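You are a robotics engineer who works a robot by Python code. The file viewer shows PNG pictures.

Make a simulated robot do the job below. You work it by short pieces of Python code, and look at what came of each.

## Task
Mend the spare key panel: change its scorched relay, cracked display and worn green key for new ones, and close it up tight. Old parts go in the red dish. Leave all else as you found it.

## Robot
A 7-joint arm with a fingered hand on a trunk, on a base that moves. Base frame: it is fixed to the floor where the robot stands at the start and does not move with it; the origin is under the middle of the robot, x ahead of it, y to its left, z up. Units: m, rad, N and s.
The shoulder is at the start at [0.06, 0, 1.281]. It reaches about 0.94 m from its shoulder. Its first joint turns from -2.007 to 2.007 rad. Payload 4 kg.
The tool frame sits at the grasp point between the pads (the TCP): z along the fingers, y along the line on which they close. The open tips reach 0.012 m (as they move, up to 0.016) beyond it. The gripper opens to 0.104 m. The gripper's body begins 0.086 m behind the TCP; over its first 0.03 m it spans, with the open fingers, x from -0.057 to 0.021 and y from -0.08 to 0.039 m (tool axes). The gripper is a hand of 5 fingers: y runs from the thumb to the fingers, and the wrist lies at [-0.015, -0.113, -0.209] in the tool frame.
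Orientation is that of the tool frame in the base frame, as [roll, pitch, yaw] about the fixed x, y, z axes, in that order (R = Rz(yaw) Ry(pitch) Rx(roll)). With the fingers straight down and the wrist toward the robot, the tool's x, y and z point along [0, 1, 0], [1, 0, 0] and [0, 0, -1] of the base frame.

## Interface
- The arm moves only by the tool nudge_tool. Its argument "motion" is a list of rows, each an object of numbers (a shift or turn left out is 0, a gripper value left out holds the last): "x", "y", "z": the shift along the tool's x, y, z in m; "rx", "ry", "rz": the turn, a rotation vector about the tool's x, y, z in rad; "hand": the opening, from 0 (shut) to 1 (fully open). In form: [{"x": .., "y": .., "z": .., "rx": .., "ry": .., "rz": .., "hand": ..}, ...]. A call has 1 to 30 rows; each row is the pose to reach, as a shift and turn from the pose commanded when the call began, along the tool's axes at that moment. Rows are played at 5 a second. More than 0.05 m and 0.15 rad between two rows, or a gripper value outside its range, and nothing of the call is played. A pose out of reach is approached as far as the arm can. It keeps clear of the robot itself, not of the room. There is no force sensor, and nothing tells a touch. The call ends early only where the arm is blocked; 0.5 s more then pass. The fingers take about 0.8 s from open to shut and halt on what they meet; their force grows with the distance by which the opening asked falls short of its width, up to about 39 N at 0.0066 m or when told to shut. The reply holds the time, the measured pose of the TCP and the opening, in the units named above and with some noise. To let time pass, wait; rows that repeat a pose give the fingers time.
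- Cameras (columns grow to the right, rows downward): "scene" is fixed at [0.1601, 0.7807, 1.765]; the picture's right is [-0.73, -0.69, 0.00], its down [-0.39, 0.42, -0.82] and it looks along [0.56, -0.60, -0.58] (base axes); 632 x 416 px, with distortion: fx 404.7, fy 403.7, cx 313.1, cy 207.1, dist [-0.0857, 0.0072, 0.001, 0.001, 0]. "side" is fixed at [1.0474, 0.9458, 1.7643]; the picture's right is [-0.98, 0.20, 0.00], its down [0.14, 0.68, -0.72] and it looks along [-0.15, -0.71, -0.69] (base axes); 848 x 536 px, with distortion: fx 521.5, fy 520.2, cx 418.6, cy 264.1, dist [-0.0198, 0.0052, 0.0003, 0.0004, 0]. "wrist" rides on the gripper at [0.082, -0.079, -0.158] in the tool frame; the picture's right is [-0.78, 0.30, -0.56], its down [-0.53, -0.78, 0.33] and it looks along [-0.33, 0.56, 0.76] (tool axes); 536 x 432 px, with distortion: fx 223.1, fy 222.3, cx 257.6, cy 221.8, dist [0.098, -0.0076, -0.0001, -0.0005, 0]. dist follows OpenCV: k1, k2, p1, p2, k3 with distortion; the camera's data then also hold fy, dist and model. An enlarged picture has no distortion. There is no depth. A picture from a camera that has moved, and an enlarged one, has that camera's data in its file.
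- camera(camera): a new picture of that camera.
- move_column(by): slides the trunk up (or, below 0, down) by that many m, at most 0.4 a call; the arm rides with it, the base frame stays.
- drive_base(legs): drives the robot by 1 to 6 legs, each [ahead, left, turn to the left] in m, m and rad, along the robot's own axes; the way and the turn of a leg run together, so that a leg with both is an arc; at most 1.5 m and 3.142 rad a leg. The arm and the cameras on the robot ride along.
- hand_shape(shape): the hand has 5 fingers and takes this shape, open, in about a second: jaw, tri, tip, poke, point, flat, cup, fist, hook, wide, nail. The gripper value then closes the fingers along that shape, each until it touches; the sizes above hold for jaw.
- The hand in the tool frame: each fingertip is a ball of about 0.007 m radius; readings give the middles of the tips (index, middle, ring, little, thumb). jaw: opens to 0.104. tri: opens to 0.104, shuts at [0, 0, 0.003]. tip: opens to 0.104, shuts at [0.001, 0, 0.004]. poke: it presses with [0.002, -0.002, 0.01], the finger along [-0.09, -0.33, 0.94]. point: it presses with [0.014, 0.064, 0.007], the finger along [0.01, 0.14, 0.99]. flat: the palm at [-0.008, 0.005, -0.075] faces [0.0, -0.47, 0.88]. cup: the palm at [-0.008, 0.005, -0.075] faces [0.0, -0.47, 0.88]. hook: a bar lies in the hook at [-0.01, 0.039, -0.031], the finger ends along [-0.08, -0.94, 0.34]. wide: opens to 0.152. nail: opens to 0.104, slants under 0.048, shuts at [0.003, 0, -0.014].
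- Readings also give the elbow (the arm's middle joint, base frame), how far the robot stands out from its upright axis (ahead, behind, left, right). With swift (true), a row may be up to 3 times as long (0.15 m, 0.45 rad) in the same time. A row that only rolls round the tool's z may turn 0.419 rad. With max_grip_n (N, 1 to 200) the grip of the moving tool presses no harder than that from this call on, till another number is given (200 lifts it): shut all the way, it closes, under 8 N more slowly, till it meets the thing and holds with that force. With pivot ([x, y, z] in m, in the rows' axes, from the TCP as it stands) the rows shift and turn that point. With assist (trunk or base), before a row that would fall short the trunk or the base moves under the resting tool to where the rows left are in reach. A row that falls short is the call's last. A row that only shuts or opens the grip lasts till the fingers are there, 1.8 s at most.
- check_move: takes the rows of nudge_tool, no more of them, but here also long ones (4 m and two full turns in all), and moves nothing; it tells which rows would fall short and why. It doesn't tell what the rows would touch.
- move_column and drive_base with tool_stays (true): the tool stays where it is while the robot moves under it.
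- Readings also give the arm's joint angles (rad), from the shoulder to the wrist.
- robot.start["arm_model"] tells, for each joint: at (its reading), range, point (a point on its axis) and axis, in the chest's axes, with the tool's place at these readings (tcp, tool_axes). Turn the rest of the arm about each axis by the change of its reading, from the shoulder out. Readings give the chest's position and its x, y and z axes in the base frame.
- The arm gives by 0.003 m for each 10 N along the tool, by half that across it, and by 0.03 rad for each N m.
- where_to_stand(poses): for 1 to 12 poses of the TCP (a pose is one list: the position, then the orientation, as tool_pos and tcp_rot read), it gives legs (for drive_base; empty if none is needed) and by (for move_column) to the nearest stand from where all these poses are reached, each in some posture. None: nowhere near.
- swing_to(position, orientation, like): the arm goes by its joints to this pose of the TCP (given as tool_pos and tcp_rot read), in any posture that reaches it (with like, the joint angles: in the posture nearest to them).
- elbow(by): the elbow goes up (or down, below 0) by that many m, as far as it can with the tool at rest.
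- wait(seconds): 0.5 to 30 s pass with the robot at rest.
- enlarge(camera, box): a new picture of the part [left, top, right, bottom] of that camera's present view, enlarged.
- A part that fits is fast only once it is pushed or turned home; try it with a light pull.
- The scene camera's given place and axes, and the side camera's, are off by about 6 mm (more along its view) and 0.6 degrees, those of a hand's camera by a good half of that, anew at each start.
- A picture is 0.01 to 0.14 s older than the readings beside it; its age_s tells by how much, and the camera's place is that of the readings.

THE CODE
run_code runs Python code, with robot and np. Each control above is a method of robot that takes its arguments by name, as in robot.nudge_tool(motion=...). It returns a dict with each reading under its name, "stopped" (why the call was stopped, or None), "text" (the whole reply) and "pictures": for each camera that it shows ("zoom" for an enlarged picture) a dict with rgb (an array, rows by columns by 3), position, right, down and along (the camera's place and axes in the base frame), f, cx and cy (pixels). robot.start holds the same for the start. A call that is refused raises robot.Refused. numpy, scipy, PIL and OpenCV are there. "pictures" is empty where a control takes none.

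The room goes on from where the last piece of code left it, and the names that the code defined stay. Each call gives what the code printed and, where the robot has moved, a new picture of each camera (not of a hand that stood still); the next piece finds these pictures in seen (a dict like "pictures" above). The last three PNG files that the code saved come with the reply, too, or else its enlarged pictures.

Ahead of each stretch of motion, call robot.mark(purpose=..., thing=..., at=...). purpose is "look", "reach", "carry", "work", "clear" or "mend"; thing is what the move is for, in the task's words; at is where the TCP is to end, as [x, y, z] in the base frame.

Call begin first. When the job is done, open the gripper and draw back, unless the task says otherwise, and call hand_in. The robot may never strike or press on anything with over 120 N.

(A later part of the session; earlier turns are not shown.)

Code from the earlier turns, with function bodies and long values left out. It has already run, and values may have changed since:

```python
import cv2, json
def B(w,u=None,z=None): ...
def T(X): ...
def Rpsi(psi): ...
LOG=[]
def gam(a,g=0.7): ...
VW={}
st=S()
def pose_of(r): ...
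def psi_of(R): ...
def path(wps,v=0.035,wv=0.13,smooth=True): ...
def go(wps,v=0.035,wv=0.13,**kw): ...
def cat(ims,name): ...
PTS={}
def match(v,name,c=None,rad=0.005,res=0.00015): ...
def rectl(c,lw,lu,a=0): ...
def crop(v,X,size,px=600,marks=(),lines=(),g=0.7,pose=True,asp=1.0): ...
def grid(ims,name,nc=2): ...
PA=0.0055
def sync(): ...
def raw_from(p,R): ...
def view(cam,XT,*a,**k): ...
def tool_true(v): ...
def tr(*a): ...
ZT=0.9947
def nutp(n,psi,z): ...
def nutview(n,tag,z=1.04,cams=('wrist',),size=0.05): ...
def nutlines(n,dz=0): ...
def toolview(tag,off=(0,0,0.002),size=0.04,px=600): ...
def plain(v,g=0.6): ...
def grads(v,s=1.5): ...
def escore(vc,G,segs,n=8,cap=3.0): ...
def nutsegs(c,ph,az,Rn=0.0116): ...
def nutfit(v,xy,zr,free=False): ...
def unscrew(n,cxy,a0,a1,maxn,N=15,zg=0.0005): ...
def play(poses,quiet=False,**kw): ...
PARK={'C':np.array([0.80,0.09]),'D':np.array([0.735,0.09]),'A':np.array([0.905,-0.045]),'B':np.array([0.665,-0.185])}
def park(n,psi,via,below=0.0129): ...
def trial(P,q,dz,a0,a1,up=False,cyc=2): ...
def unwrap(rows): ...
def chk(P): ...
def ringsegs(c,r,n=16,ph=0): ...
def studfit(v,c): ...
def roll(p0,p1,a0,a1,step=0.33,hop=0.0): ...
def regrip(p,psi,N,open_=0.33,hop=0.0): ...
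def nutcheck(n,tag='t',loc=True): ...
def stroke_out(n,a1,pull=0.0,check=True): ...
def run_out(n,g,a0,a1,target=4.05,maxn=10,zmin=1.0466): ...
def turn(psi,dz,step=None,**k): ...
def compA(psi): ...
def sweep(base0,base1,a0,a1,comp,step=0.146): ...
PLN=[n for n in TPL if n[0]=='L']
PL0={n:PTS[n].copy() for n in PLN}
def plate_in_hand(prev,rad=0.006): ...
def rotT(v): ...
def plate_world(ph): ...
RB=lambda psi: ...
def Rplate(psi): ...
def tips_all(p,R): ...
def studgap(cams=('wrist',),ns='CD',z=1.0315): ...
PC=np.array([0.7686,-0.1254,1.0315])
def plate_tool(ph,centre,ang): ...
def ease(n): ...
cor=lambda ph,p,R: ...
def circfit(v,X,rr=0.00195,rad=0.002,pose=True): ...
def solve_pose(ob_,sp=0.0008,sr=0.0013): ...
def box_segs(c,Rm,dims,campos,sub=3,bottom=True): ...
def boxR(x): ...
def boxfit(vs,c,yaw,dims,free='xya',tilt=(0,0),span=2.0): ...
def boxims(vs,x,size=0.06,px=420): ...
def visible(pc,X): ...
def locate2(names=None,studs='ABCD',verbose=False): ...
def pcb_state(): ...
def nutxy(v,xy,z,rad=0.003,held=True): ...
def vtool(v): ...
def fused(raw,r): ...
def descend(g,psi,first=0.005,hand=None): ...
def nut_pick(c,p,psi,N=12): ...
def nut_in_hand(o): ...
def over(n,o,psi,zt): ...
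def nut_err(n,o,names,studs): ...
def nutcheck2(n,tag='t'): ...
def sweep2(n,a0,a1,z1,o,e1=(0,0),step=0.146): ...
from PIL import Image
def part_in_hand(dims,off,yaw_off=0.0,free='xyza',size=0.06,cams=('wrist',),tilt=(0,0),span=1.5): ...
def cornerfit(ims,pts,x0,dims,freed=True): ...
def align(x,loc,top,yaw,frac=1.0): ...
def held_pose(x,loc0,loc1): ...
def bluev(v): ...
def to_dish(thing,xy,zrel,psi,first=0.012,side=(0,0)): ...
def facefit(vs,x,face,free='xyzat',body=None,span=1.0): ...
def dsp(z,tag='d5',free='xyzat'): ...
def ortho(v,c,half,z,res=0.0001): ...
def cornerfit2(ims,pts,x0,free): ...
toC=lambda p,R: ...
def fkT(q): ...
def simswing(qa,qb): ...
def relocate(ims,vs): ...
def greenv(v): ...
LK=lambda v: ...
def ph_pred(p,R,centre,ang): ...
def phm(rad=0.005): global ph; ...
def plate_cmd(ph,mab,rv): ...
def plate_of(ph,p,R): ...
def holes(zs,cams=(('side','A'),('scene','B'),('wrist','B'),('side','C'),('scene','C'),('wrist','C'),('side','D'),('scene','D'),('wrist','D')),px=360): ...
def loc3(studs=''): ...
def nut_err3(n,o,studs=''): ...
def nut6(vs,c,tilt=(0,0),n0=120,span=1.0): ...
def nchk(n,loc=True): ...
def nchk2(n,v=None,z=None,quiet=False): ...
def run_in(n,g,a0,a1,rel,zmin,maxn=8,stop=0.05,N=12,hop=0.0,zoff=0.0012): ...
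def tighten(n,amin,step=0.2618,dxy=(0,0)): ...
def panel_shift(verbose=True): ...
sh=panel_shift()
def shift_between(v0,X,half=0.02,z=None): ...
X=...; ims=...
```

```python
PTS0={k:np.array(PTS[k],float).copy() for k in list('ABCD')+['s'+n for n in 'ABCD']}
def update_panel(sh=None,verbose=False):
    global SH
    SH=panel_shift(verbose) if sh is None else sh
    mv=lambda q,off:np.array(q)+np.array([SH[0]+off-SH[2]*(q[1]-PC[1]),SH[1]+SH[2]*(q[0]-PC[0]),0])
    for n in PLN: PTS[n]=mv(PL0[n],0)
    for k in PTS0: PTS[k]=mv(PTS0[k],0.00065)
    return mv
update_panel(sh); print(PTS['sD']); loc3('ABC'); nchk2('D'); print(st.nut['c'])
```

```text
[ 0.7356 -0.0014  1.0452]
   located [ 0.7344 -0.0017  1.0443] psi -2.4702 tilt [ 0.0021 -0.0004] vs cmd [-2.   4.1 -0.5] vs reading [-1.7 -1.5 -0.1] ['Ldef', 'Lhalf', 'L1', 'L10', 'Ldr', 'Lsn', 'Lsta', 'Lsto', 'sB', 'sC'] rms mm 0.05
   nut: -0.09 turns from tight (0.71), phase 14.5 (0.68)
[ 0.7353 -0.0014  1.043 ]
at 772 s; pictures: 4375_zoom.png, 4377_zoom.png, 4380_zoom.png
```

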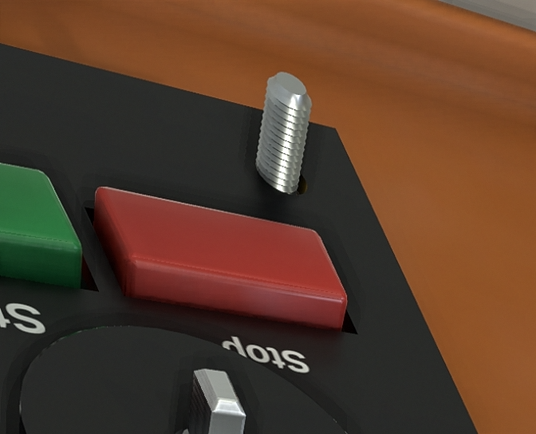

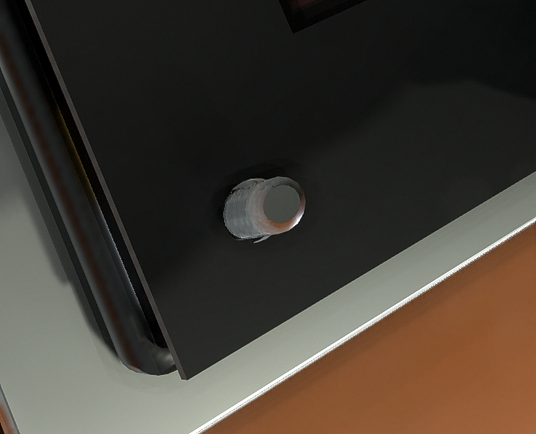

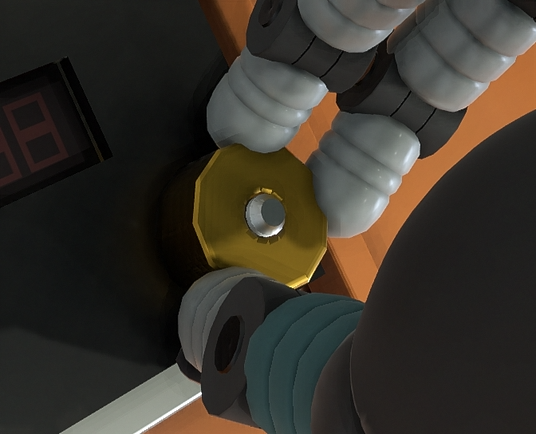

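```python
gD=np.array([PTS['D'][0]+0.0009,PTS['D'][1]-0.0001,1.0450])
play([(np.array([st.p[0],gD[1],st.p[2]]),st.R,None)],quiet=True)
regrip(gD,-1.3,24); loc3(''); nchk2('D'); print(st.nut['c'])
tighten('D',-2.4)
```

```text
located [ 0.7366 -0.0013  1.044 ] psi -1.3004 tilt [-0.001   0.0006] vs cmd [ 0.1  0.2 -1. ] vs reading [ 0.  -1.9  0.5] ['Ldef', 'L1', 'Ldr', 'Lsn', 'Lsta'] rms mm 0.04
   nut: 4.08 turns from tight (0.49), phase 15.4 (0.48)
[0.7371 0.0002 1.0472]
   nut: 0.19 turns from tight (0.65), phase 15.4 (0.51)
   psi -1.56 followed -0.0 deg err [ 1.6  2.3 -0.5] [[10.3, 11.8, 4.5], [-7.8, 15.6, 4.3], [-1.7, -15.3, 1.8]]
at 777 s; pictures: scene, wrist, side, o1.png
```

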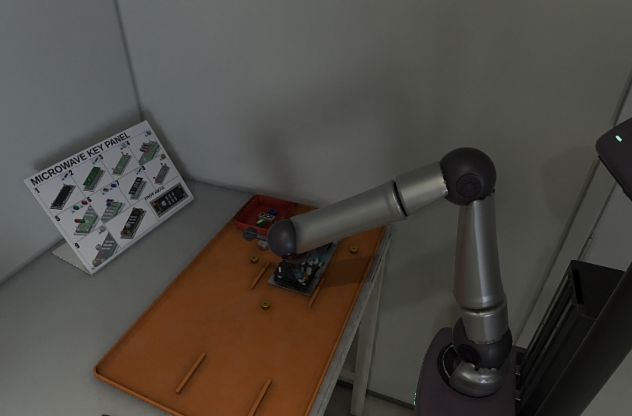

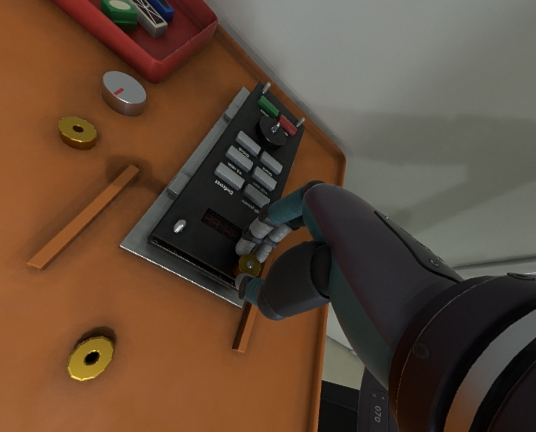

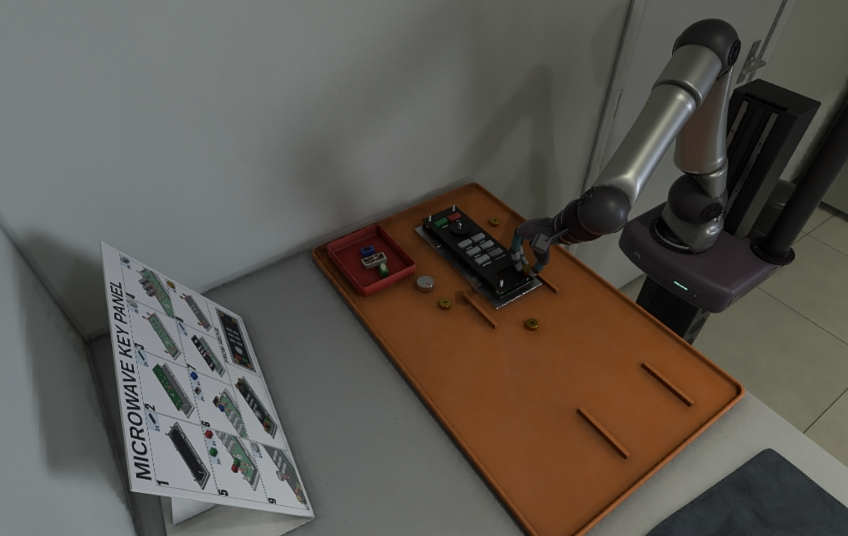

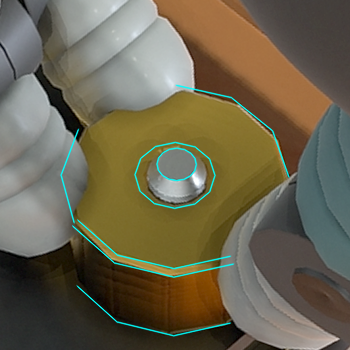

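```python
def topview(n,px=0.0001):
    v=toolview('t',size=0.045); c=st.nut['c']; a=gam(ortho(v,c,(0.016,0.016),c[2],px),0.55).copy(); m=a.shape[0]/2
    for k in range(12):
        t=st.nut['ph']+k*np.pi/6; cv2.line(a,(int(m+np.sin(t)*0.0122/px),int(m+np.cos(t)*0.0122/px)),(int(m+np.sin(t)*0.014/px),int(m+np.cos(t)*0.014/px)),(0,255,255),1,cv2.LINE_AA)
    return Image.fromarray(a)
tv=[topview('D')]
for a in (-1.82,-2.08):
    r=play([(st.p,Rpsi((st.psi+a)/2),None),(st.p,Rpsi(a),None)]); st.psi=a; nchk2('D'); tv.append(topview('D')); print((np.array(r['fingertips'])[[0,1,4]]*1000).round(1).tolist())
cat(tv,'o1.png'); panel_shift(False)
```

```text
t=778.5 [0.7386 0.0004 1.0457] psi -1.817 gap 0.013 err mm [2.1 1.9 0.7] mrad [-4. -6.  3.] 
   nut: -0.06 turns from tight (0.59), phase 28.1 (0.52)
[[9.0, 12.0, 3.1], [-10.3, 15.0, 3.3], [-1.7, -15.3, 1.8]]
t=779.5 [0.7382 0.0004 1.0457] psi -2.073 gap 0.0128 err mm [1.7 1.9 0.7] mrad [-7.  4.  7.] 
   nut: -0.15 turns from tight (0.64), phase 12.9 (0.55)
[[10.1, 12.0, 3.9], [-9.5, 14.1, 3.9], [-1.7, -15.3, 1.8]]
   plate shift mm [-0.43  2.96] turn mrad -2.0 n 8
at 780 s; pictures: scene, wrist, side, o1.png
```

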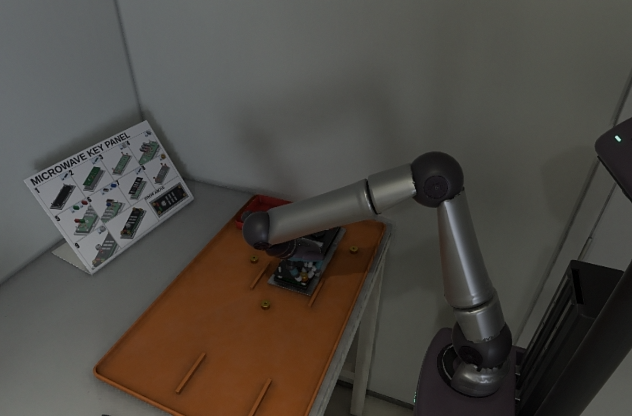

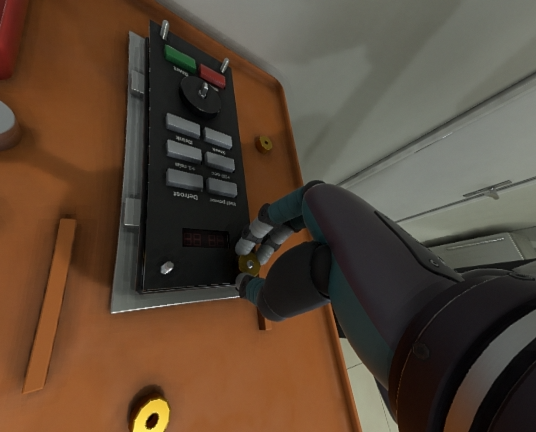

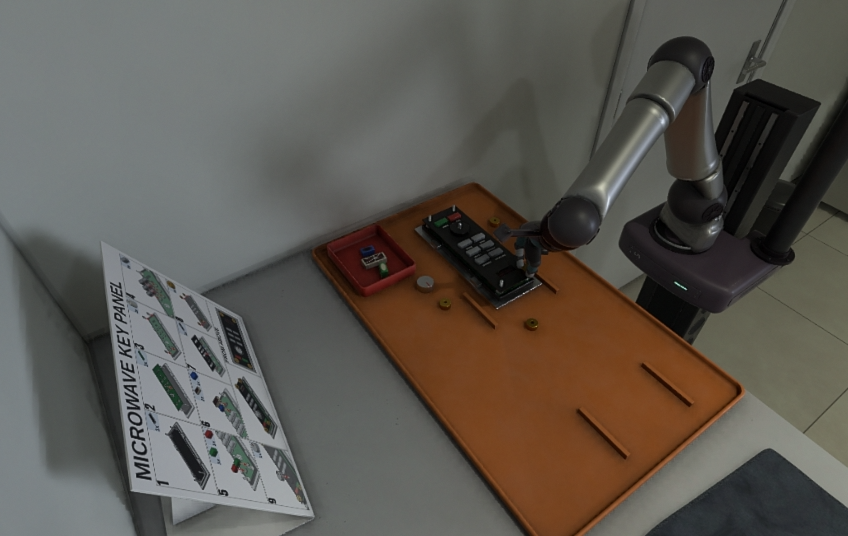

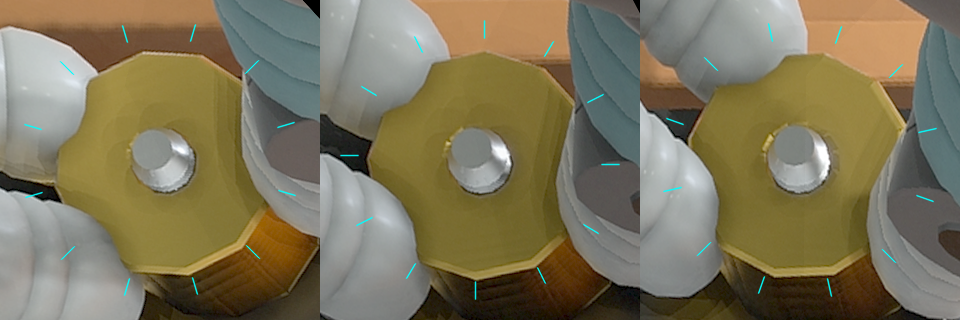

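```python
print([(k,v['cam'],v['rgb'].shape[0]) for k,v in VW.items() if 'rgb' in v][:150])
for l in LOG:
    if l.get('shape')=='tri' and l['clock']<130 and l['finger_gap']<0.02:
        p,R=pose_of(l); print(l['clock'],p,round(psi_of(R),2),(np.array(l['fingertips'])[[0,1,4]]*1000).round(1).tolist())
```

```text
[('w1', 'wrist', 900), ('s0', 'side', 900), ('c0', 'scene', 900), ('w1d', 'wrist', 500), ('w1r', 'wrist', 800), ('w1sheet', 'wrist', 900), ('w2', 'wrist', 1000), ('w2sheet', 'wrist', 900), ('c2h', 'scene', 600), ('s2h', 'side', 600), ('w2h', 'wrist', 800), ('csheet', 'scene', 900), ('ssheet', 'side', 1000), ('w0', 'wrist', 434), ('w0a', 'wrist', 434), ('w0b', 'wrist', 434), ('s3', 'side', 800), ('c3', 'scene', 800), ('w3', 'wrist', 1000), ('k1wr', 'wrist', 600), ('k1sc', 'scene', 320), ('k1si', 'side', 320), ('k2wr', 'wrist', 600), ('k2sc', 'scene', 400), ('k2si', 'side', 400), ('k3wr', 'wrist', 600), ('k3sc', 'scene', 320), ('k3si', 'side', 320), ('wall', 'wrist', 700), ('k4wr', 'wrist', 600), ('k4sc', 'scene', 320), ('k4si', 'side', 320), ('k5sc', 'scene', 320), ('k5si', 'side', 320), ('nC0wr', 'wrist', 500), ('nC1wr', 'wrist', 500), ('nC2wr', 'wrist', 500), ('nC2sc', 'scene', 200), ('nC2si', 'side', 200), ('t1', 'wrist', 600), ('t2', 'wrist', 600), ('t3', 'wrist', 600), ('t', 'wrist', 600), ('t2sc', 'scene', 200), ('t2si', 'side', 200), ('s5', 'side', 900), ('c5', 'scene', 900), ('s6', 'side', 700), ('c6', 'scene', 700), ('t2wr', 'wrist', 450), ('p1sc', 'scene', 560), ('p1wr', 'wrist', 700), ('p2wr', 'wrist', 600), ('p2sc', 'scene', 360), ('p2si', 'side', 360), ('s7', 'side', 950), ('c7', 'scene', 950), ('pl_s', 'side', 900), ('pl_c', 'scene', 800), ('w8', 'wrist', 1100), ('rel_old0', 'wrist', 600), ('rel_old1', 'wrist', 600), ('relsock', 'wrist', 450), ('ndwr',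 'wrist', 600), ('ndsc', 'scene', 320), ('ndsi', 'side', 320), ('r0wr', 'wrist', 600), ('r0sc', 'scene', 280), ('r0si', 'side', 280), ('r1wr', 'wrist', 600), ('r1sc', 'scene', 360), ('r1si', 'side', 360), ('h0sc', 'scene', 200), ('h0si', 'side', 200), ('nrsc', 'scene', 240), ('nrsi', 'side', 240), ('r2wr', 'wrist', 600), ('r2sc', 'scene', 240), ('r2si', 'side', 240), ('r3wr', 'wrist', 600), ('r3sc', 'scene', 240), ('r3si', 'side', 240), ('r4wr', 'wrist', 600), ('r4sc', 'scene', 240), ('r4si', 'side', 240), ('r5wr', 'wrist', 600), ('r5sc', 'scene', 280), ('r5si', 'side', 280), ('d0wr', 'wrist', 600), ('d0sc', 'scene', 360), ('d0si', 'side', 360), ('r6wr', 'wrist', 600), ('r6sc', 'scene', 240), ('r6si', 'side', 240), ('d1wr', 'wrist', 600), ('d1sc', 'scene', 400), ('d1si', 'side', 400), ('h1sc', 'scene', 240), ('h1si', 'side', 240), ('nd2sc', 'scene', 320), ('nd2si', 'side', 320), ('d2sc', 'scene', 400), ('d2si', 'side', 400), ('rimsc', 'scene', 400), ('rimsi', 'side', 400), ('d3wr', 'wrist', 600), ('d3sc', 'scene', 400), ('d3si', 'side', 400), ('d4sc', 'scene', 360), ('d4si', 'side', 360), ('d5sc', 'scene', 360), ('d5si', 'side', 360), ('k0sc', 'scene', 320), ('k0si', 'side', 320), ('nksc', 'scene', 320), ('nksi', 'side', 320), ('h2sc', 'scene', 200), ('h2si', 'side', 200), ('k5wr', 'wrist', 600), ('k6wr', 'wrist', 600), ('k6sc', 'scene', 320), ('k6si', 'side', 320), ('k7wr', 'wrist', 600), ('k7sc', 'scene', 360), ('k7si', 'side', 360), ('k8wr', 'wrist', 600), ('k8si', 'side', 320), ('prsc', 'scene', 1200), ('prsi', 'side', 1200)]
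25.6 [ 0.8029 -0.0029  1.0455] -1.56 [[8.5, 13.1, 4.0], [-8.9, 13.2, 4.6], [0.3, -16.1, 3.1]]
30.6 [ 0.8021 -0.0041  1.046 ] 1.57 [[9.1, 13.7, 3.7], [-9.3, 14.6, 4.5], [-0.1, -14.7, 2.6]]
31.1 [ 0.802  -0.004   1.0461] 1.57 [[9.1, 13.7, 3.7], [-9.3, 14.6, 4.5], [-0.3, -15.2, 3.2]]
37.1 [ 0.8026 -0.0028  1.0455] -2.25 [[9.1, 13.7, 3.7], [-8.5, 13.7, 3.1], [-0.7, -16.3, 3.1]]
41.2 [ 0.8024 -0.0048  1.0472] 2.1 [[9.1, 13.7, 3.7], [-8.0, 14.4, 3.9], [-0.4, -15.7, 3.2]]
47.4 [ 0.8023 -0.0036  1.0452] -2.25 [[9.3, 13.5, 2.8], [-8.6, 14.4, 4.3], [-0.3, -17.1, 1.6]]
51.5 [ 0.8028 -0.0048  1.0476] 2.1 [[9.1, 12.5, 3.9], [-8.6, 14.4, 4.3], [-0.8, -16.3, 2.1]]
52.4 [ 0.8016 -0.0053  1.0481] 2.1 [[9.1, 12.5, 3.9], [-9.5, 15.1, 3.7], [-0.8, -16.3, 2.1]]
58.6 [ 0.8021 -0.0038  1.0459] -2.25 [[9.2, 12.6, 3.9], [-10.2, 12.5, 3.4], [0.1, -16.5, 3.7]]
62.8 [ 0.8032 -0.0044  1.0479] 2.1 [[10.0, 12.7, 4.1], [-7.6, 13.2, 3.8], [0.6, -16.0, 3.4]]
69.6 [ 0.8022 -0.0046  1.0479] -2.25 [[9.6, 13.0, 4.0], [-8.9, 14.3, 3.5], [0.6, -16.0, 3.4]]
73.7 [ 0.8005 -0.0036  1.05  ] 2.1 [[9.6, 13.0, 4.0], [-9.8, 12.9, 3.7], [0.6, -16.0, 3.4]]
79.7 [ 0.8022 -0.0043  1.0472] -2.24 [[8.6, 12.4, 3.7], [-7.8, 14.5, 3.7], [0.6, -16.0, 3.4]]
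83.8 [ 0.8026 -0.0053  1.05  ] 2.1 [[9.7, 11.8, 3.5], [-9.6, 14.2, 3.4], [0.6, -16.0, 3.4]]
89.7 [ 0.8025 -0.0039  1.0484] -2.24 [[9.0, 13.1, 4.0], [-9.6, 14.2, 3.4], [0.6, -16.0, 3.4]]
93.8 [ 0.802  -0.0051  1.0515] 2.1 [[9.0, 13.1, 4.0], [-9.6, 14.2, 3.4], [-1.0, -15.9, 1.4]]
96.0 [ 0.8021 -0.0051  1.0697] 2.11 [[9.0, 13.1, 4.0], [-9.6, 14.2, 3.4], [0.8, -16.6, 2.4]]
100.5 [0.8002 0.0913 1.0084] 0.01 [[8.4, 12.9, 4.1], [-9.6, 14.2, 3.4], [-0.7, -15.9, 3.4]]
109.8 [ 0.7361 -0.0055  1.0451] -2.35 [[9.2, 13.1, 4.0], [-7.6, 12.9, 4.2], [-0.3, -17.1, 2.9]]
114.6 [ 0.7363 -0.0054  1.0455] 2.35 [[9.2, 13.1, 4.0], [-10.1, 12.8, 3.9], [-0.9, -16.0, 1.5]]
121.1 [ 0.7349 -0.0053  1.0461] -2.35 [[8.6, 12.0, 4.2], [-8.5, 12.8, 4.2], [0.1, -17.7, 1.6]]
125.9 [ 0.7362 -0.0039  1.0474] 2.36 [[10.0, 12.0, 3.9], [-10.1, 12.2, 4.0], [0.2, -16.8, 3.7]]
at 780 s; pictures: none, as the robot has not moved
```

```python
ims=[]; keep=dict(st.nut)
_vt=vtool
for k in ('nC0wr','nC1wr','nC2wr','t1','t2','t3'):
    v=VW[k]
    try:
        vtool=lambda v:(np.array([*PTS0['C'][:2],1.0431]),None)
        print(k,tool_true(v)[0],round(psi_of(tool_true(v)[1]),2),end=' '); ims.append(nchk2('C',v=v,z=1.0431))
    except Exception as ex: print(ex)
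vtool=_vt; st.nut=keep
ims.append(nchk2('D')); grid(ims,'o1.png',4)
```

```text
nC0wr [ 0.801  -0.0041  1.0621] -1.57    nut: 0.05 turns from tight (0.72), phase 26.5 (0.70)
nC1wr [ 0.8016 -0.0054  1.0442] -1.56    nut: -0.01 turns from tight (0.74), phase 0.0 (0.65)
nC2wr [ 0.801  -0.0044  1.0456] 1.58    nut: 0.42 turns from tight (0.68), phase 26.9 (0.63)
t1 [ 0.7336 -0.0059  1.0691] 2.35    nut: 4.47 turns from tight (0.00), phase 0.0 (0.00)
t2 [ 0.8007 -0.0046  1.0464] 2.1    nut: 1.78 turns from tight (0.81), phase 11.0 (0.56)
t3 [ 0.8007 -0.0054  1.0471] 2.1    nut: 1.36 turns from tight (0.80), phase 13.1 (0.57)
   nut: -0.14 turns from tight (0.64), phase 12.7 (0.55)
at 780 s; pictures: o1.png
```

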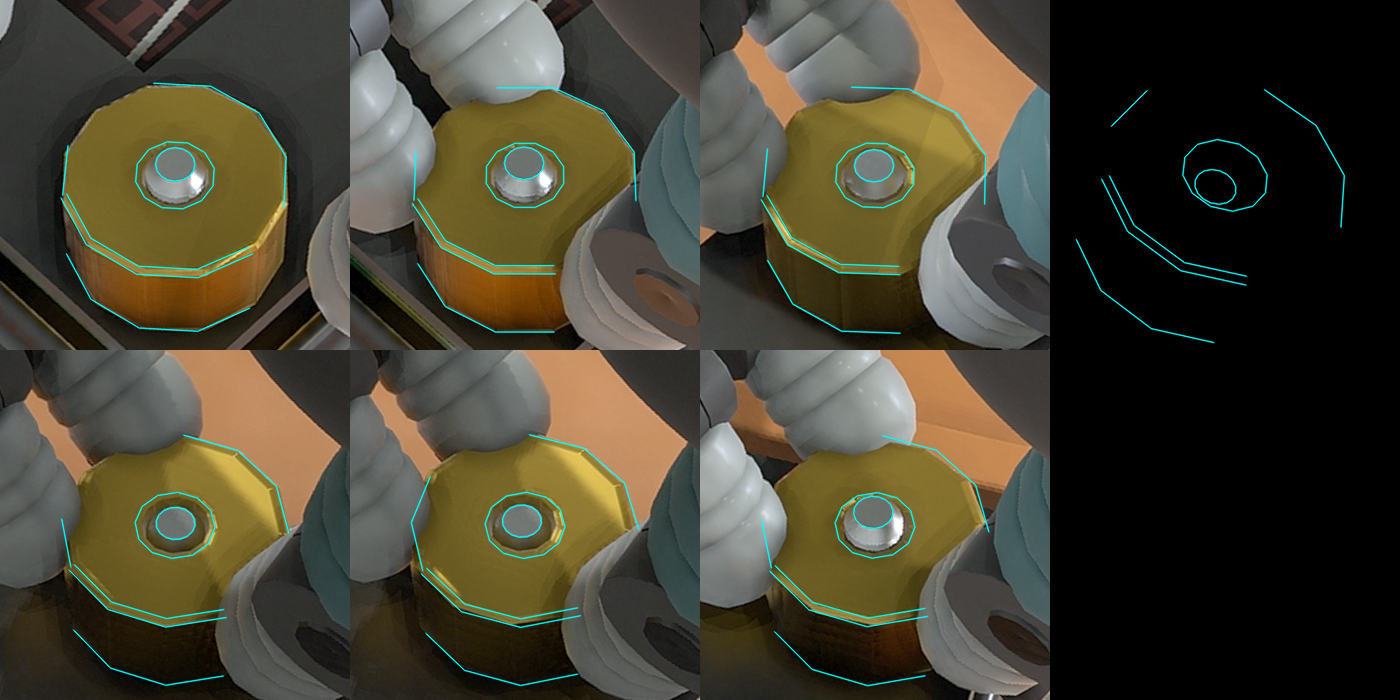

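```python
tv=[topview('D')]
for a in (-2.34,-2.60):
    r=play([(st.p,Rpsi((st.psi+a)/2),None),(st.p,Rpsi(a),None)]); st.psi=a; nchk2('D'); tv.append(topview('D')); print((np.array(r['fingertips'])[[0,1,4]]*1000).round(1).tolist(),r['joint angles'])
cat(tv,'o1.png'); panel_shift(False)
```

```text
t=780.6 [0.738  0.0001 1.0455] psi -2.334 gap 0.0119 err mm [1.5 1.6 0.5] mrad [0. 3. 6.] 
   nut: -0.28 turns from tight (0.65), phase 3.9 (0.61)
[[11.0, 10.7, 3.2], [-9.5, 14.1, 3.9], [-1.7, -15.3, 1.8]] [0.302, 0.545, 0.489, 1.471, -0.607, 1.744, 2.595]
t=781.7 [ 0.7339 -0.0059  1.0452] psi -2.598 gap 0.01 err mm [-2.6 -4.4  0.2] mrad [-7.  2.  2.] 
   nut: 5.66 turns from tight (0.19), phase 23.4 (0.29)
[[8.0, 8.6, 2.7], [-10.8, 8.7, 2.3], [12.6, 4.2, -3.9]] [0.271, 0.583, 0.396, 1.393, -0.478, 1.813, 2.765]
   plate shift mm [-0.38  3.01] turn mrad -3.0 n 10
at 782 s; pictures: scene, wrist, side, o1.png
```

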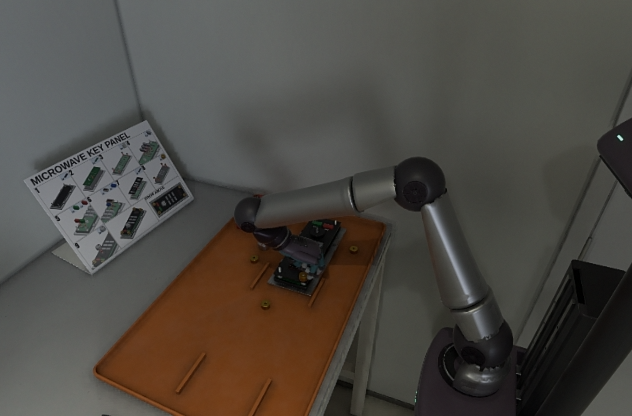

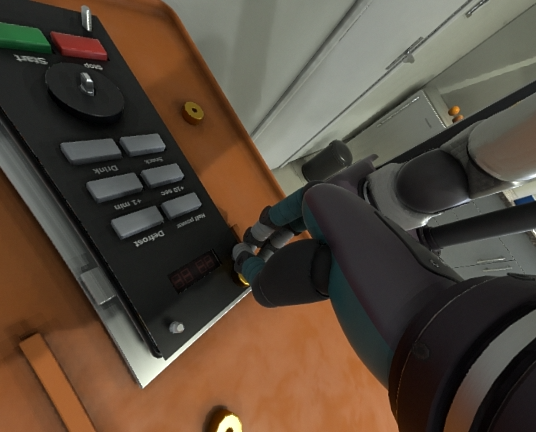

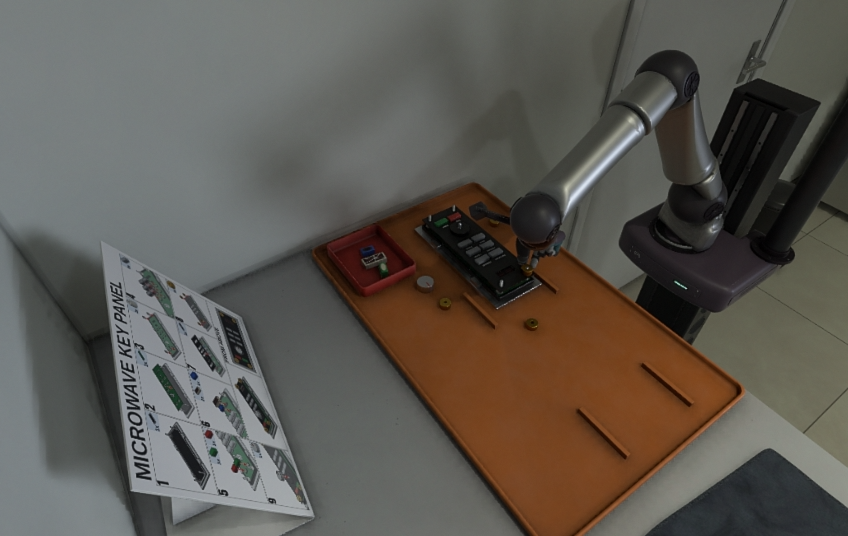

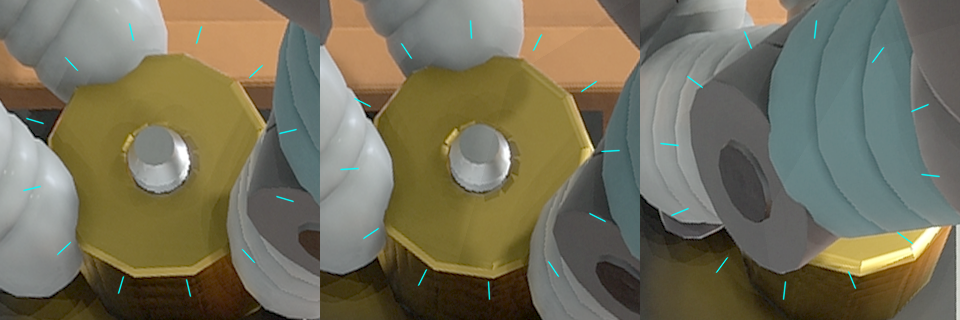

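```python
play([(st.p+[0,0,0.001],st.R,0.34)]*2,quiet=True)
regrip([gD[0]-0.0006,gD[1],1.0438],-1.3,24); loc3(''); nchk2('D'); print(tips_all(*st.loc)[[0,1,4]])
tv=[topview('D')]
for a in (-1.56,-1.82,-2.08):
    r=play([(st.p-[0,0,0.00015],Rpsi((st.psi+a)/2),None),(st.p-[0,0,0.0003],Rpsi(a),None)]); st.psi=a; nchk2('D'); tv.append(topview('D')); print((np.array(r['fingertips'])[[0,1,4]]*1000).round(1).tolist())
cat(tv,'o1.png'); panel_shift(False)
```

```text
located [ 0.7344 -0.0036  1.0435] psi -1.3030 tilt [-0.0045 -0.0034] vs cmd [-1.4 -2.1 -0.3] vs reading [-1.1 -0.6  0. ] ['Ldef', 'L1', 'L10', 'Ldr', 'Lsn', 'Lsta', 'Lsto'] rms mm 0.04
   nut: -0.18 turns from tight (0.72), phase 29.7 (0.53)
[[ 0.7469 -0.0141  1.0392]
 [ 0.7284 -0.0159  1.041 ]
 [ 0.7294  0.0125  1.0405]]
t=789.0 [ 0.7358 -0.0016  1.0441] psi -1.557 gap 0.0104 err mm [-0.1 -0.1  0.6] mrad [-4.  2.  3.] 
   nut: -0.25 turns from tight (0.67), phase 29.6 (0.55)
[[9.3, 12.3, 3.1], [-9.2, 11.6, 3.9], [-5.8, -15.8, 1.9]]
t=790.0 [ 0.7354 -0.0018  1.044 ] psi -1.813 gap 0.0098 err mm [-0.5 -0.3  0.8] mrad [-3.  7.  7.] 
   nut: -0.32 turns from tight (0.59), phase 2.1 (0.54)
[[10.4, 10.8, 3.7], [-5.6, 11.7, 3.6], [-5.8, -15.8, 1.9]]
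t=791.1 [0.7322 0.     1.045 ] psi -2.074 gap 0.0113 err mm [-3.7  1.5  2.1] mrad [-3.  4.  6.] 
   nut: -0.29 turns from tight (0.65), phase 25.4 (0.59)
[[6.5, 12.7, 4.5], [-7.7, 10.1, 2.6], [-2.1, -16.1, 1.8]]
   plate shift mm [-0.33  3.04] turn mrad -2.9 n 8
at 791 s; pictures: scene, wrist, side, o1.png
```

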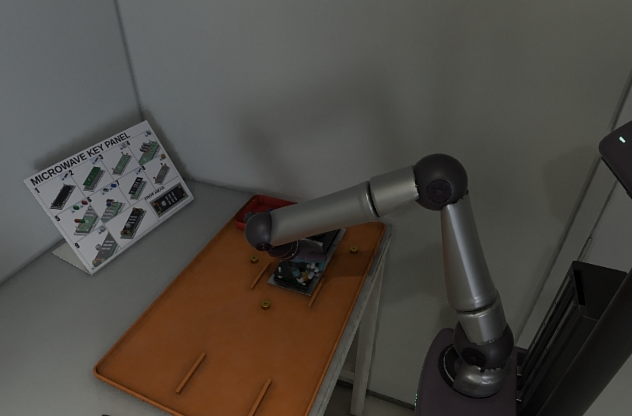

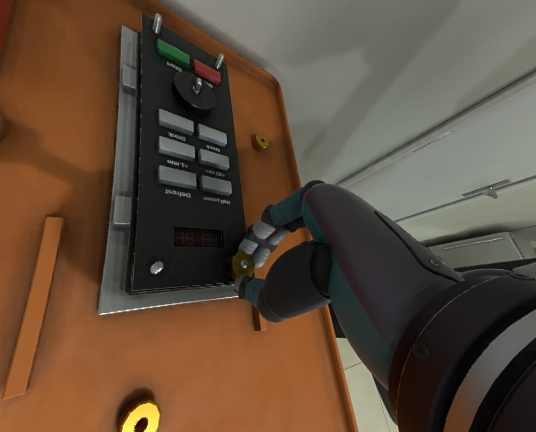

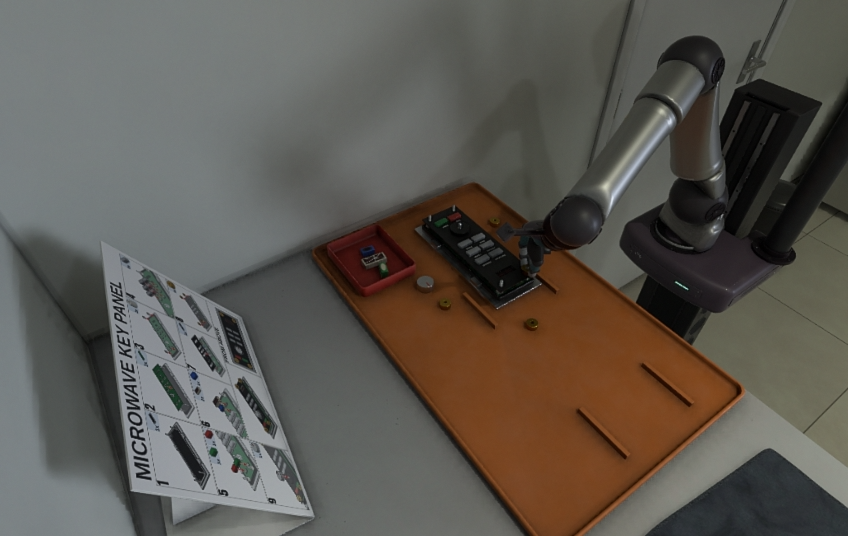

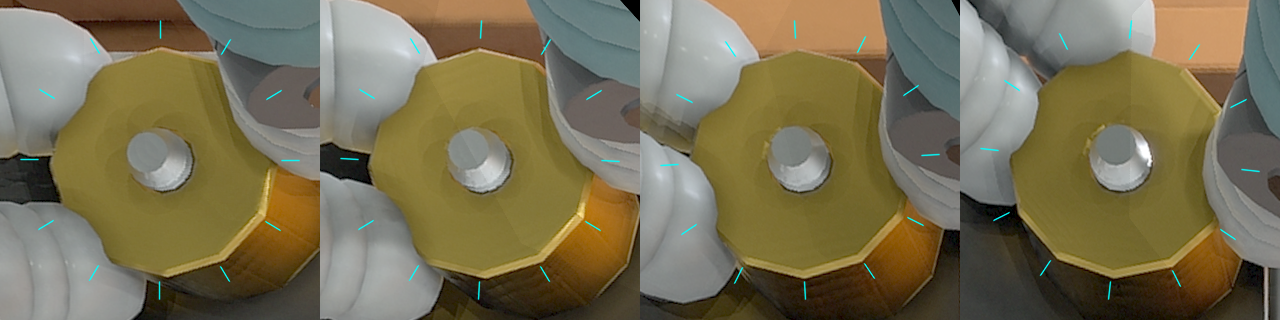

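```python
robot.mark(purpose='clear',thing='thumb nut',at=B([*PTS['D'][:2],1.07]).tolist())
play([(st.p,st.R,0.35)],quiet=True); p0=st.p.copy()
PCk=np.array([*PARK['C'],ZT+0.0128]); aC=2.15
robot.mark(purpose='reach',thing='thumb nut',at=B(PCk).tolist())
wps=[(p0+[0,0,0.02],st.psi,None,0.011),([0.76,0.02,1.08],-1.3),([0.798,0.08,1.065],1.5),(PCk+[0,0,0.017],aC,0.35,0.01)]
P=path(wps,wv=0.147); print(len(P),chk(P[:30])); r=go(wps,wv=0.147); st.psi=aC; print(r['joint angles'])
mv=update_panel()
v=view('wrist',[*PARK['C'],ZT+0.012],0.05,600); p,R=vtool(v); c,s,im=nutxy(v,PARK['C'],ZT+0.012,rad=0.004); print(c,s,p)
cat([im,plain(view('side',PTS['sD'],0.06,400))],'o1.png')
```

```text
33 every row is in reach
t=799.8 [0.7978 0.0843 1.0479] psi 1.757 gap 0.0356 err mm [-1.   0.3 -0.9] mrad [ 1. -3. -3.] 
t=801.0 [0.8    0.0899 1.0244] psi 2.147 gap 0.0356 err mm [-0.  -0.1 -0.1] mrad [-0.  5. -3.] 
[0.679, 1.023, 1.182, 1.168, -0.286, 1.635, -1.812]
   plate shift mm [0.07 2.99] turn mrad -1.2 n 11
[0.7978 0.0878 1.0067] 0.7385280396339753 [0.7978 0.0897 1.023 ]
at 801 s; pictures: scene, wrist, side, o1.png
```

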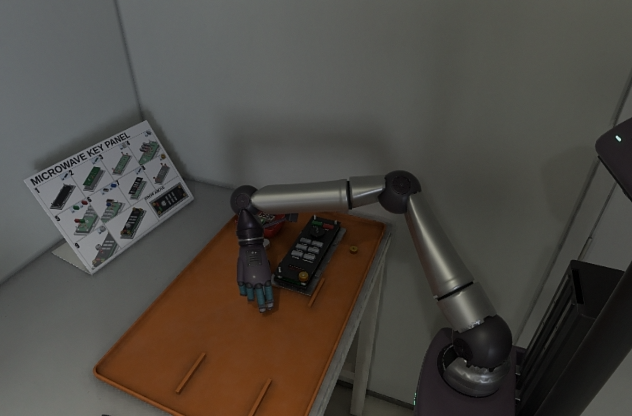

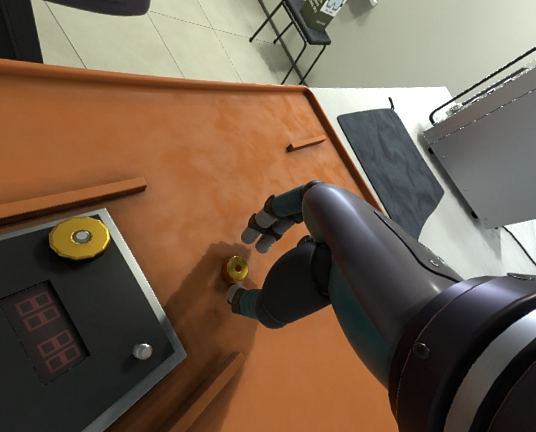

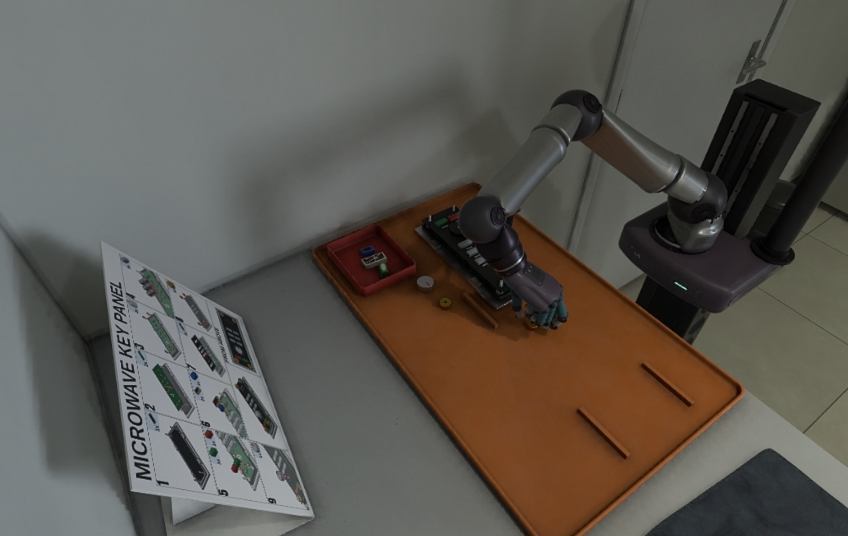

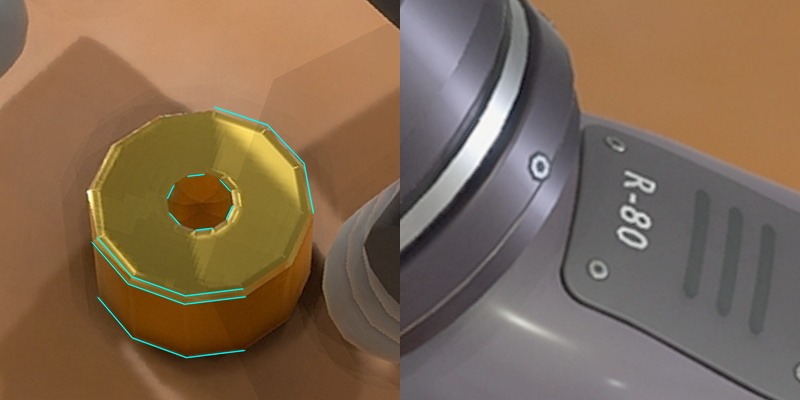

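```python
robot.mark(purpose='reach',thing='nut of the key panel',at=B(0.80,0.088,ZT+0.0128).tolist())
oC,im=nut_pick(c-T(Rpsi(aC)@np.array([0,-0.0008,0])),p,aC,12)
print(st.last['finger_gap'],(np.array(st.last['fingertips'])[[0,1,4]]*1000).round(1).tolist())
im.save('o1.png')
```

```text
t=803.6 [0.7992 0.0889 1.0067] psi 2.147 gap 0.0156 err mm [-0.4  0.1 -0.8] mrad [-0.  5. -3.] 
   nut in hand mm [-0.7  0.1 -1.3] score 0.80 tool z 1.0054
0.0156 [[8.9, 14.2, 4.3], [-8.1, 15.0, 3.8], [0.7, -15.2, 2.1]]
at 804 s; pictures: scene, wrist, side, o1.png
```

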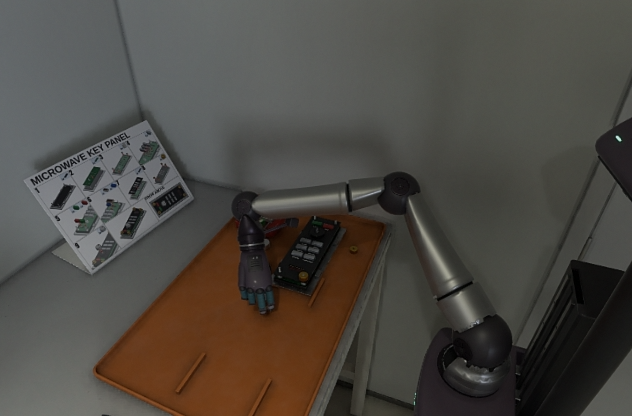

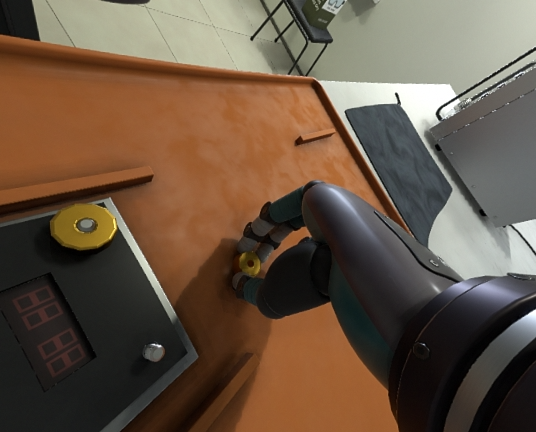

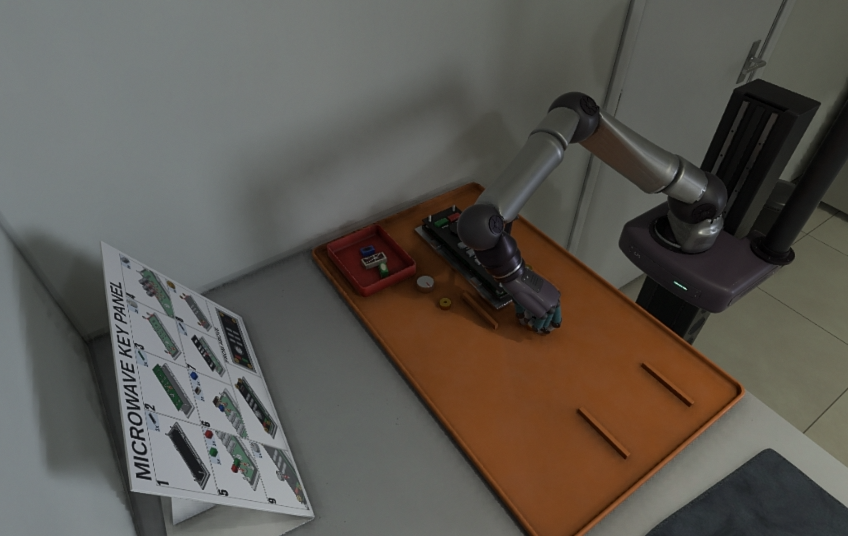

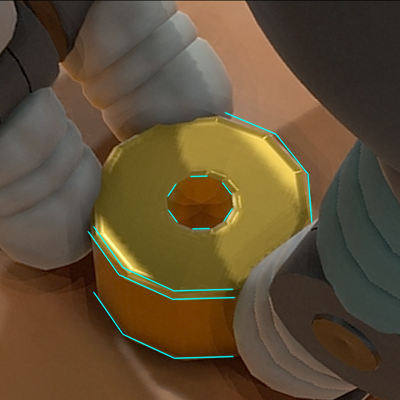

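```python
g=over('C',oC,aC,1.0605)
robot.mark(purpose='carry',thing='nut of the key panel',at=B(*over('C',oC,aC,1.0473)).tolist())
r=go([(st.p+[0,0,0.006],aC,None,0.004),(np.array([st.p[0],st.p[1]-0.01,1.058]),aC,None,0.022),(g+[0,0.012,0.002],aC,None,0.03),(g,aC,None,0.012)])
oC,e,im=nut_err3('C',oC,'B')
x,ims=nut6([VW['t']],PTS['sC']+e)
cat([im]+ims,'o1.png')
```

```text
t=806.1 [0.8003 0.0001 1.0584] psi 2.147 gap 0.0146 err mm [-1.1  1.8 -0.8] mrad [-0.  5. -3.] 
   located [ 0.7986 -0.0007  1.0583] psi 2.1468 tilt [-0.0044  0.0005] vs cmd [-2.8  1.  -1. ] vs reading [-1.7 -0.8 -0.1] ['Ldef', 'Lhalf', 'L1', 'L10', 'Ldr', 'Lsn'] rms mm 0.02
   nut in hand mm [-0.6 -0.2 -1.3] score 0.64 at [ 0.7992 -0.0006  1.0595]
   nut vs stud mm [-2.7  0.7 14.3]
   nut top [0.7997 0.0013 1.0563] tilt [-0.022 -0.011] score 1.24
at 806 s; pictures: scene, wrist, side, o1.png
```

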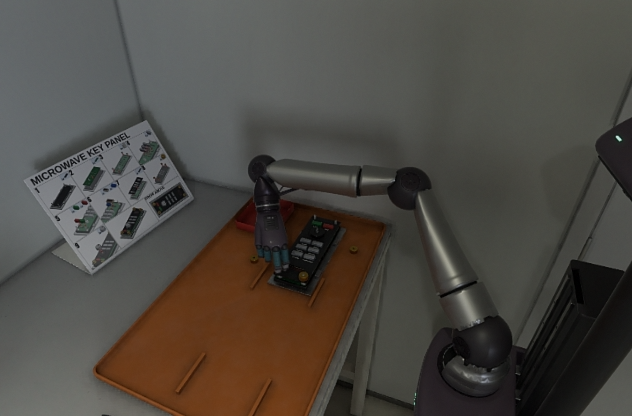

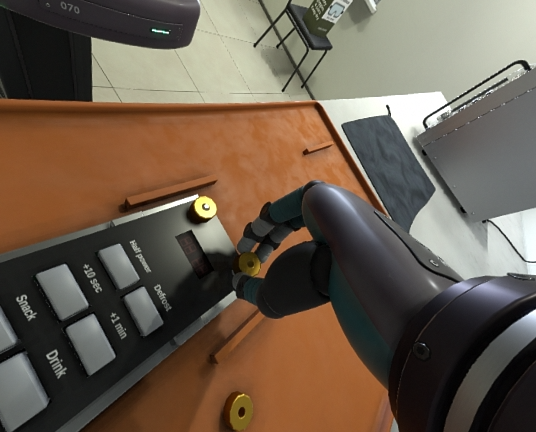

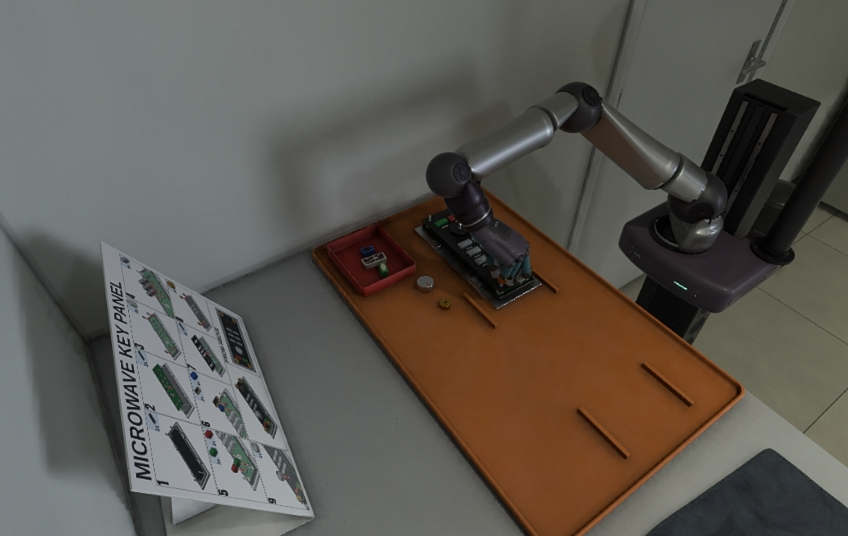

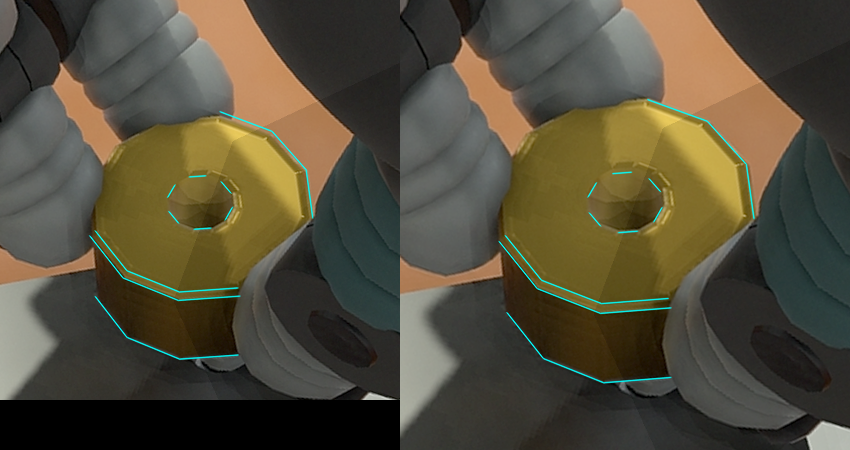

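```python
r=play([(st.p+[-e[0],-e[1],-0.001],st.R,None)])
oC,e,im=nut_err3('C',oC,'B'); im.save('o1.png')
```

```text
t=806.6 [ 0.8042 -0.0022  1.0581] psi 2.147 gap 0.0146 err mm [ 0.1  0.2 -0.1] mrad [-0.  5. -3.] 
   located [ 0.8015 -0.0026  1.0575] psi 2.1464 tilt [-0.004   0.0005] vs cmd [-2.6 -0.1 -0.7] vs reading [-2.7 -0.3 -0.6] ['Ldef', 'Lhalf', 'L1', 'L10', 'Ldr', 'Lsn'] rms mm 0.01
   nut in hand mm [-0.6 -0.2 -1.3] score 0.63 at [ 0.8021 -0.0024  1.0588]
   nut vs stud mm [ 0.2 -1.2 13.6]
at 807 s; pictures: scene, wrist, side, o1.png
```

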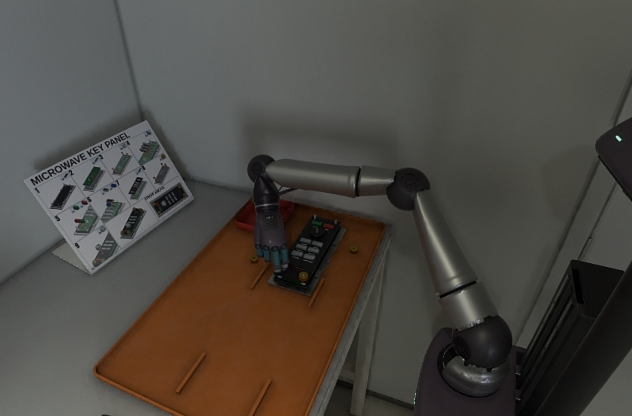

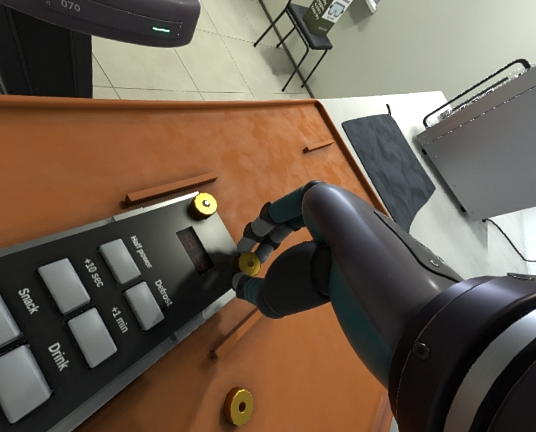

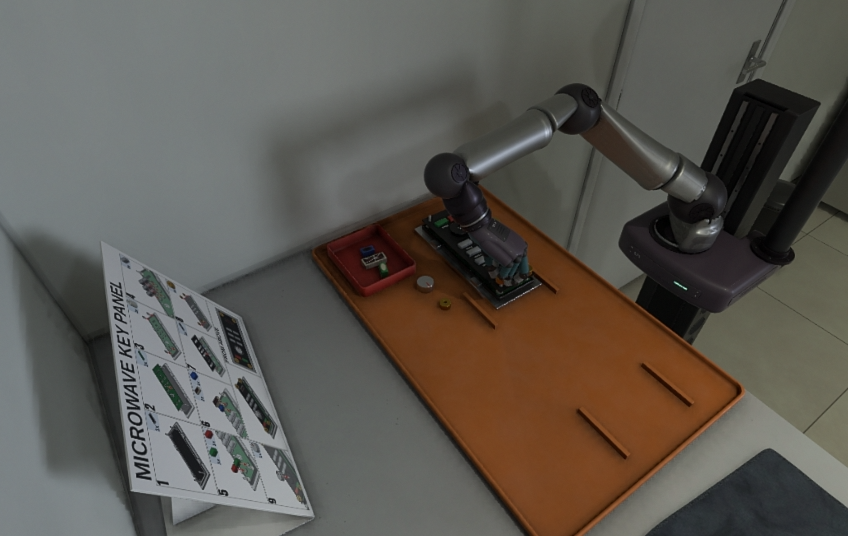

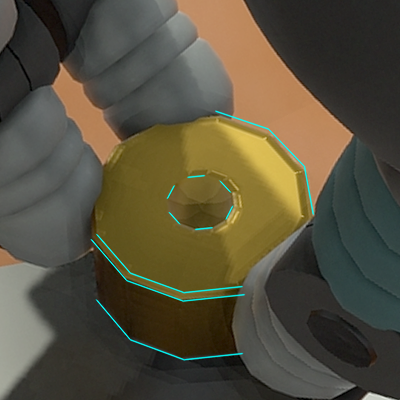

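```python
p0=st.p+[-e[0],-e[1],0]; zt=1.0452+e[2]
P=[(p0+[0,0,-0.0005],st.R,None)]+[(p0+[0,0,dz],st.R,None) for dz in (-0.003,-0.006,-0.009,1.0473-zt)]
r=play(P)
oC,e,im=nut_err3('C',oC,'B'); im2=nchk2('C',z=1.0473); cat([im,im2],'o1.png')
```

```text
t=808.0 [ 0.8034 -0.002   1.0479] psi 2.147 gap 0.0166 err mm [-0.6 -0.7  1.1] mrad [-1.  6. -3.] 
   located [ 0.8009 -0.0018  1.0466] psi 2.1470 tilt [-0.006  -0.0003] vs cmd [-3.  -0.5 -0.1] vs reading [-2.4  0.2 -1.3] ['Ldef', 'Lhalf', 'L1', 'L10', 'Ldr', 'Lsn'] rms mm 0.02
   nut in hand mm [-0.7 -0.4 -1.3] score 0.74 at [ 0.8017 -0.0018  1.0479]
   nut vs stud mm [-0.2 -0.5  2.7]
   nut: 4.14 turns from tight (0.52), phase 10.8 (0.65)
at 808 s; pictures: scene, wrist, side, o1.png
```

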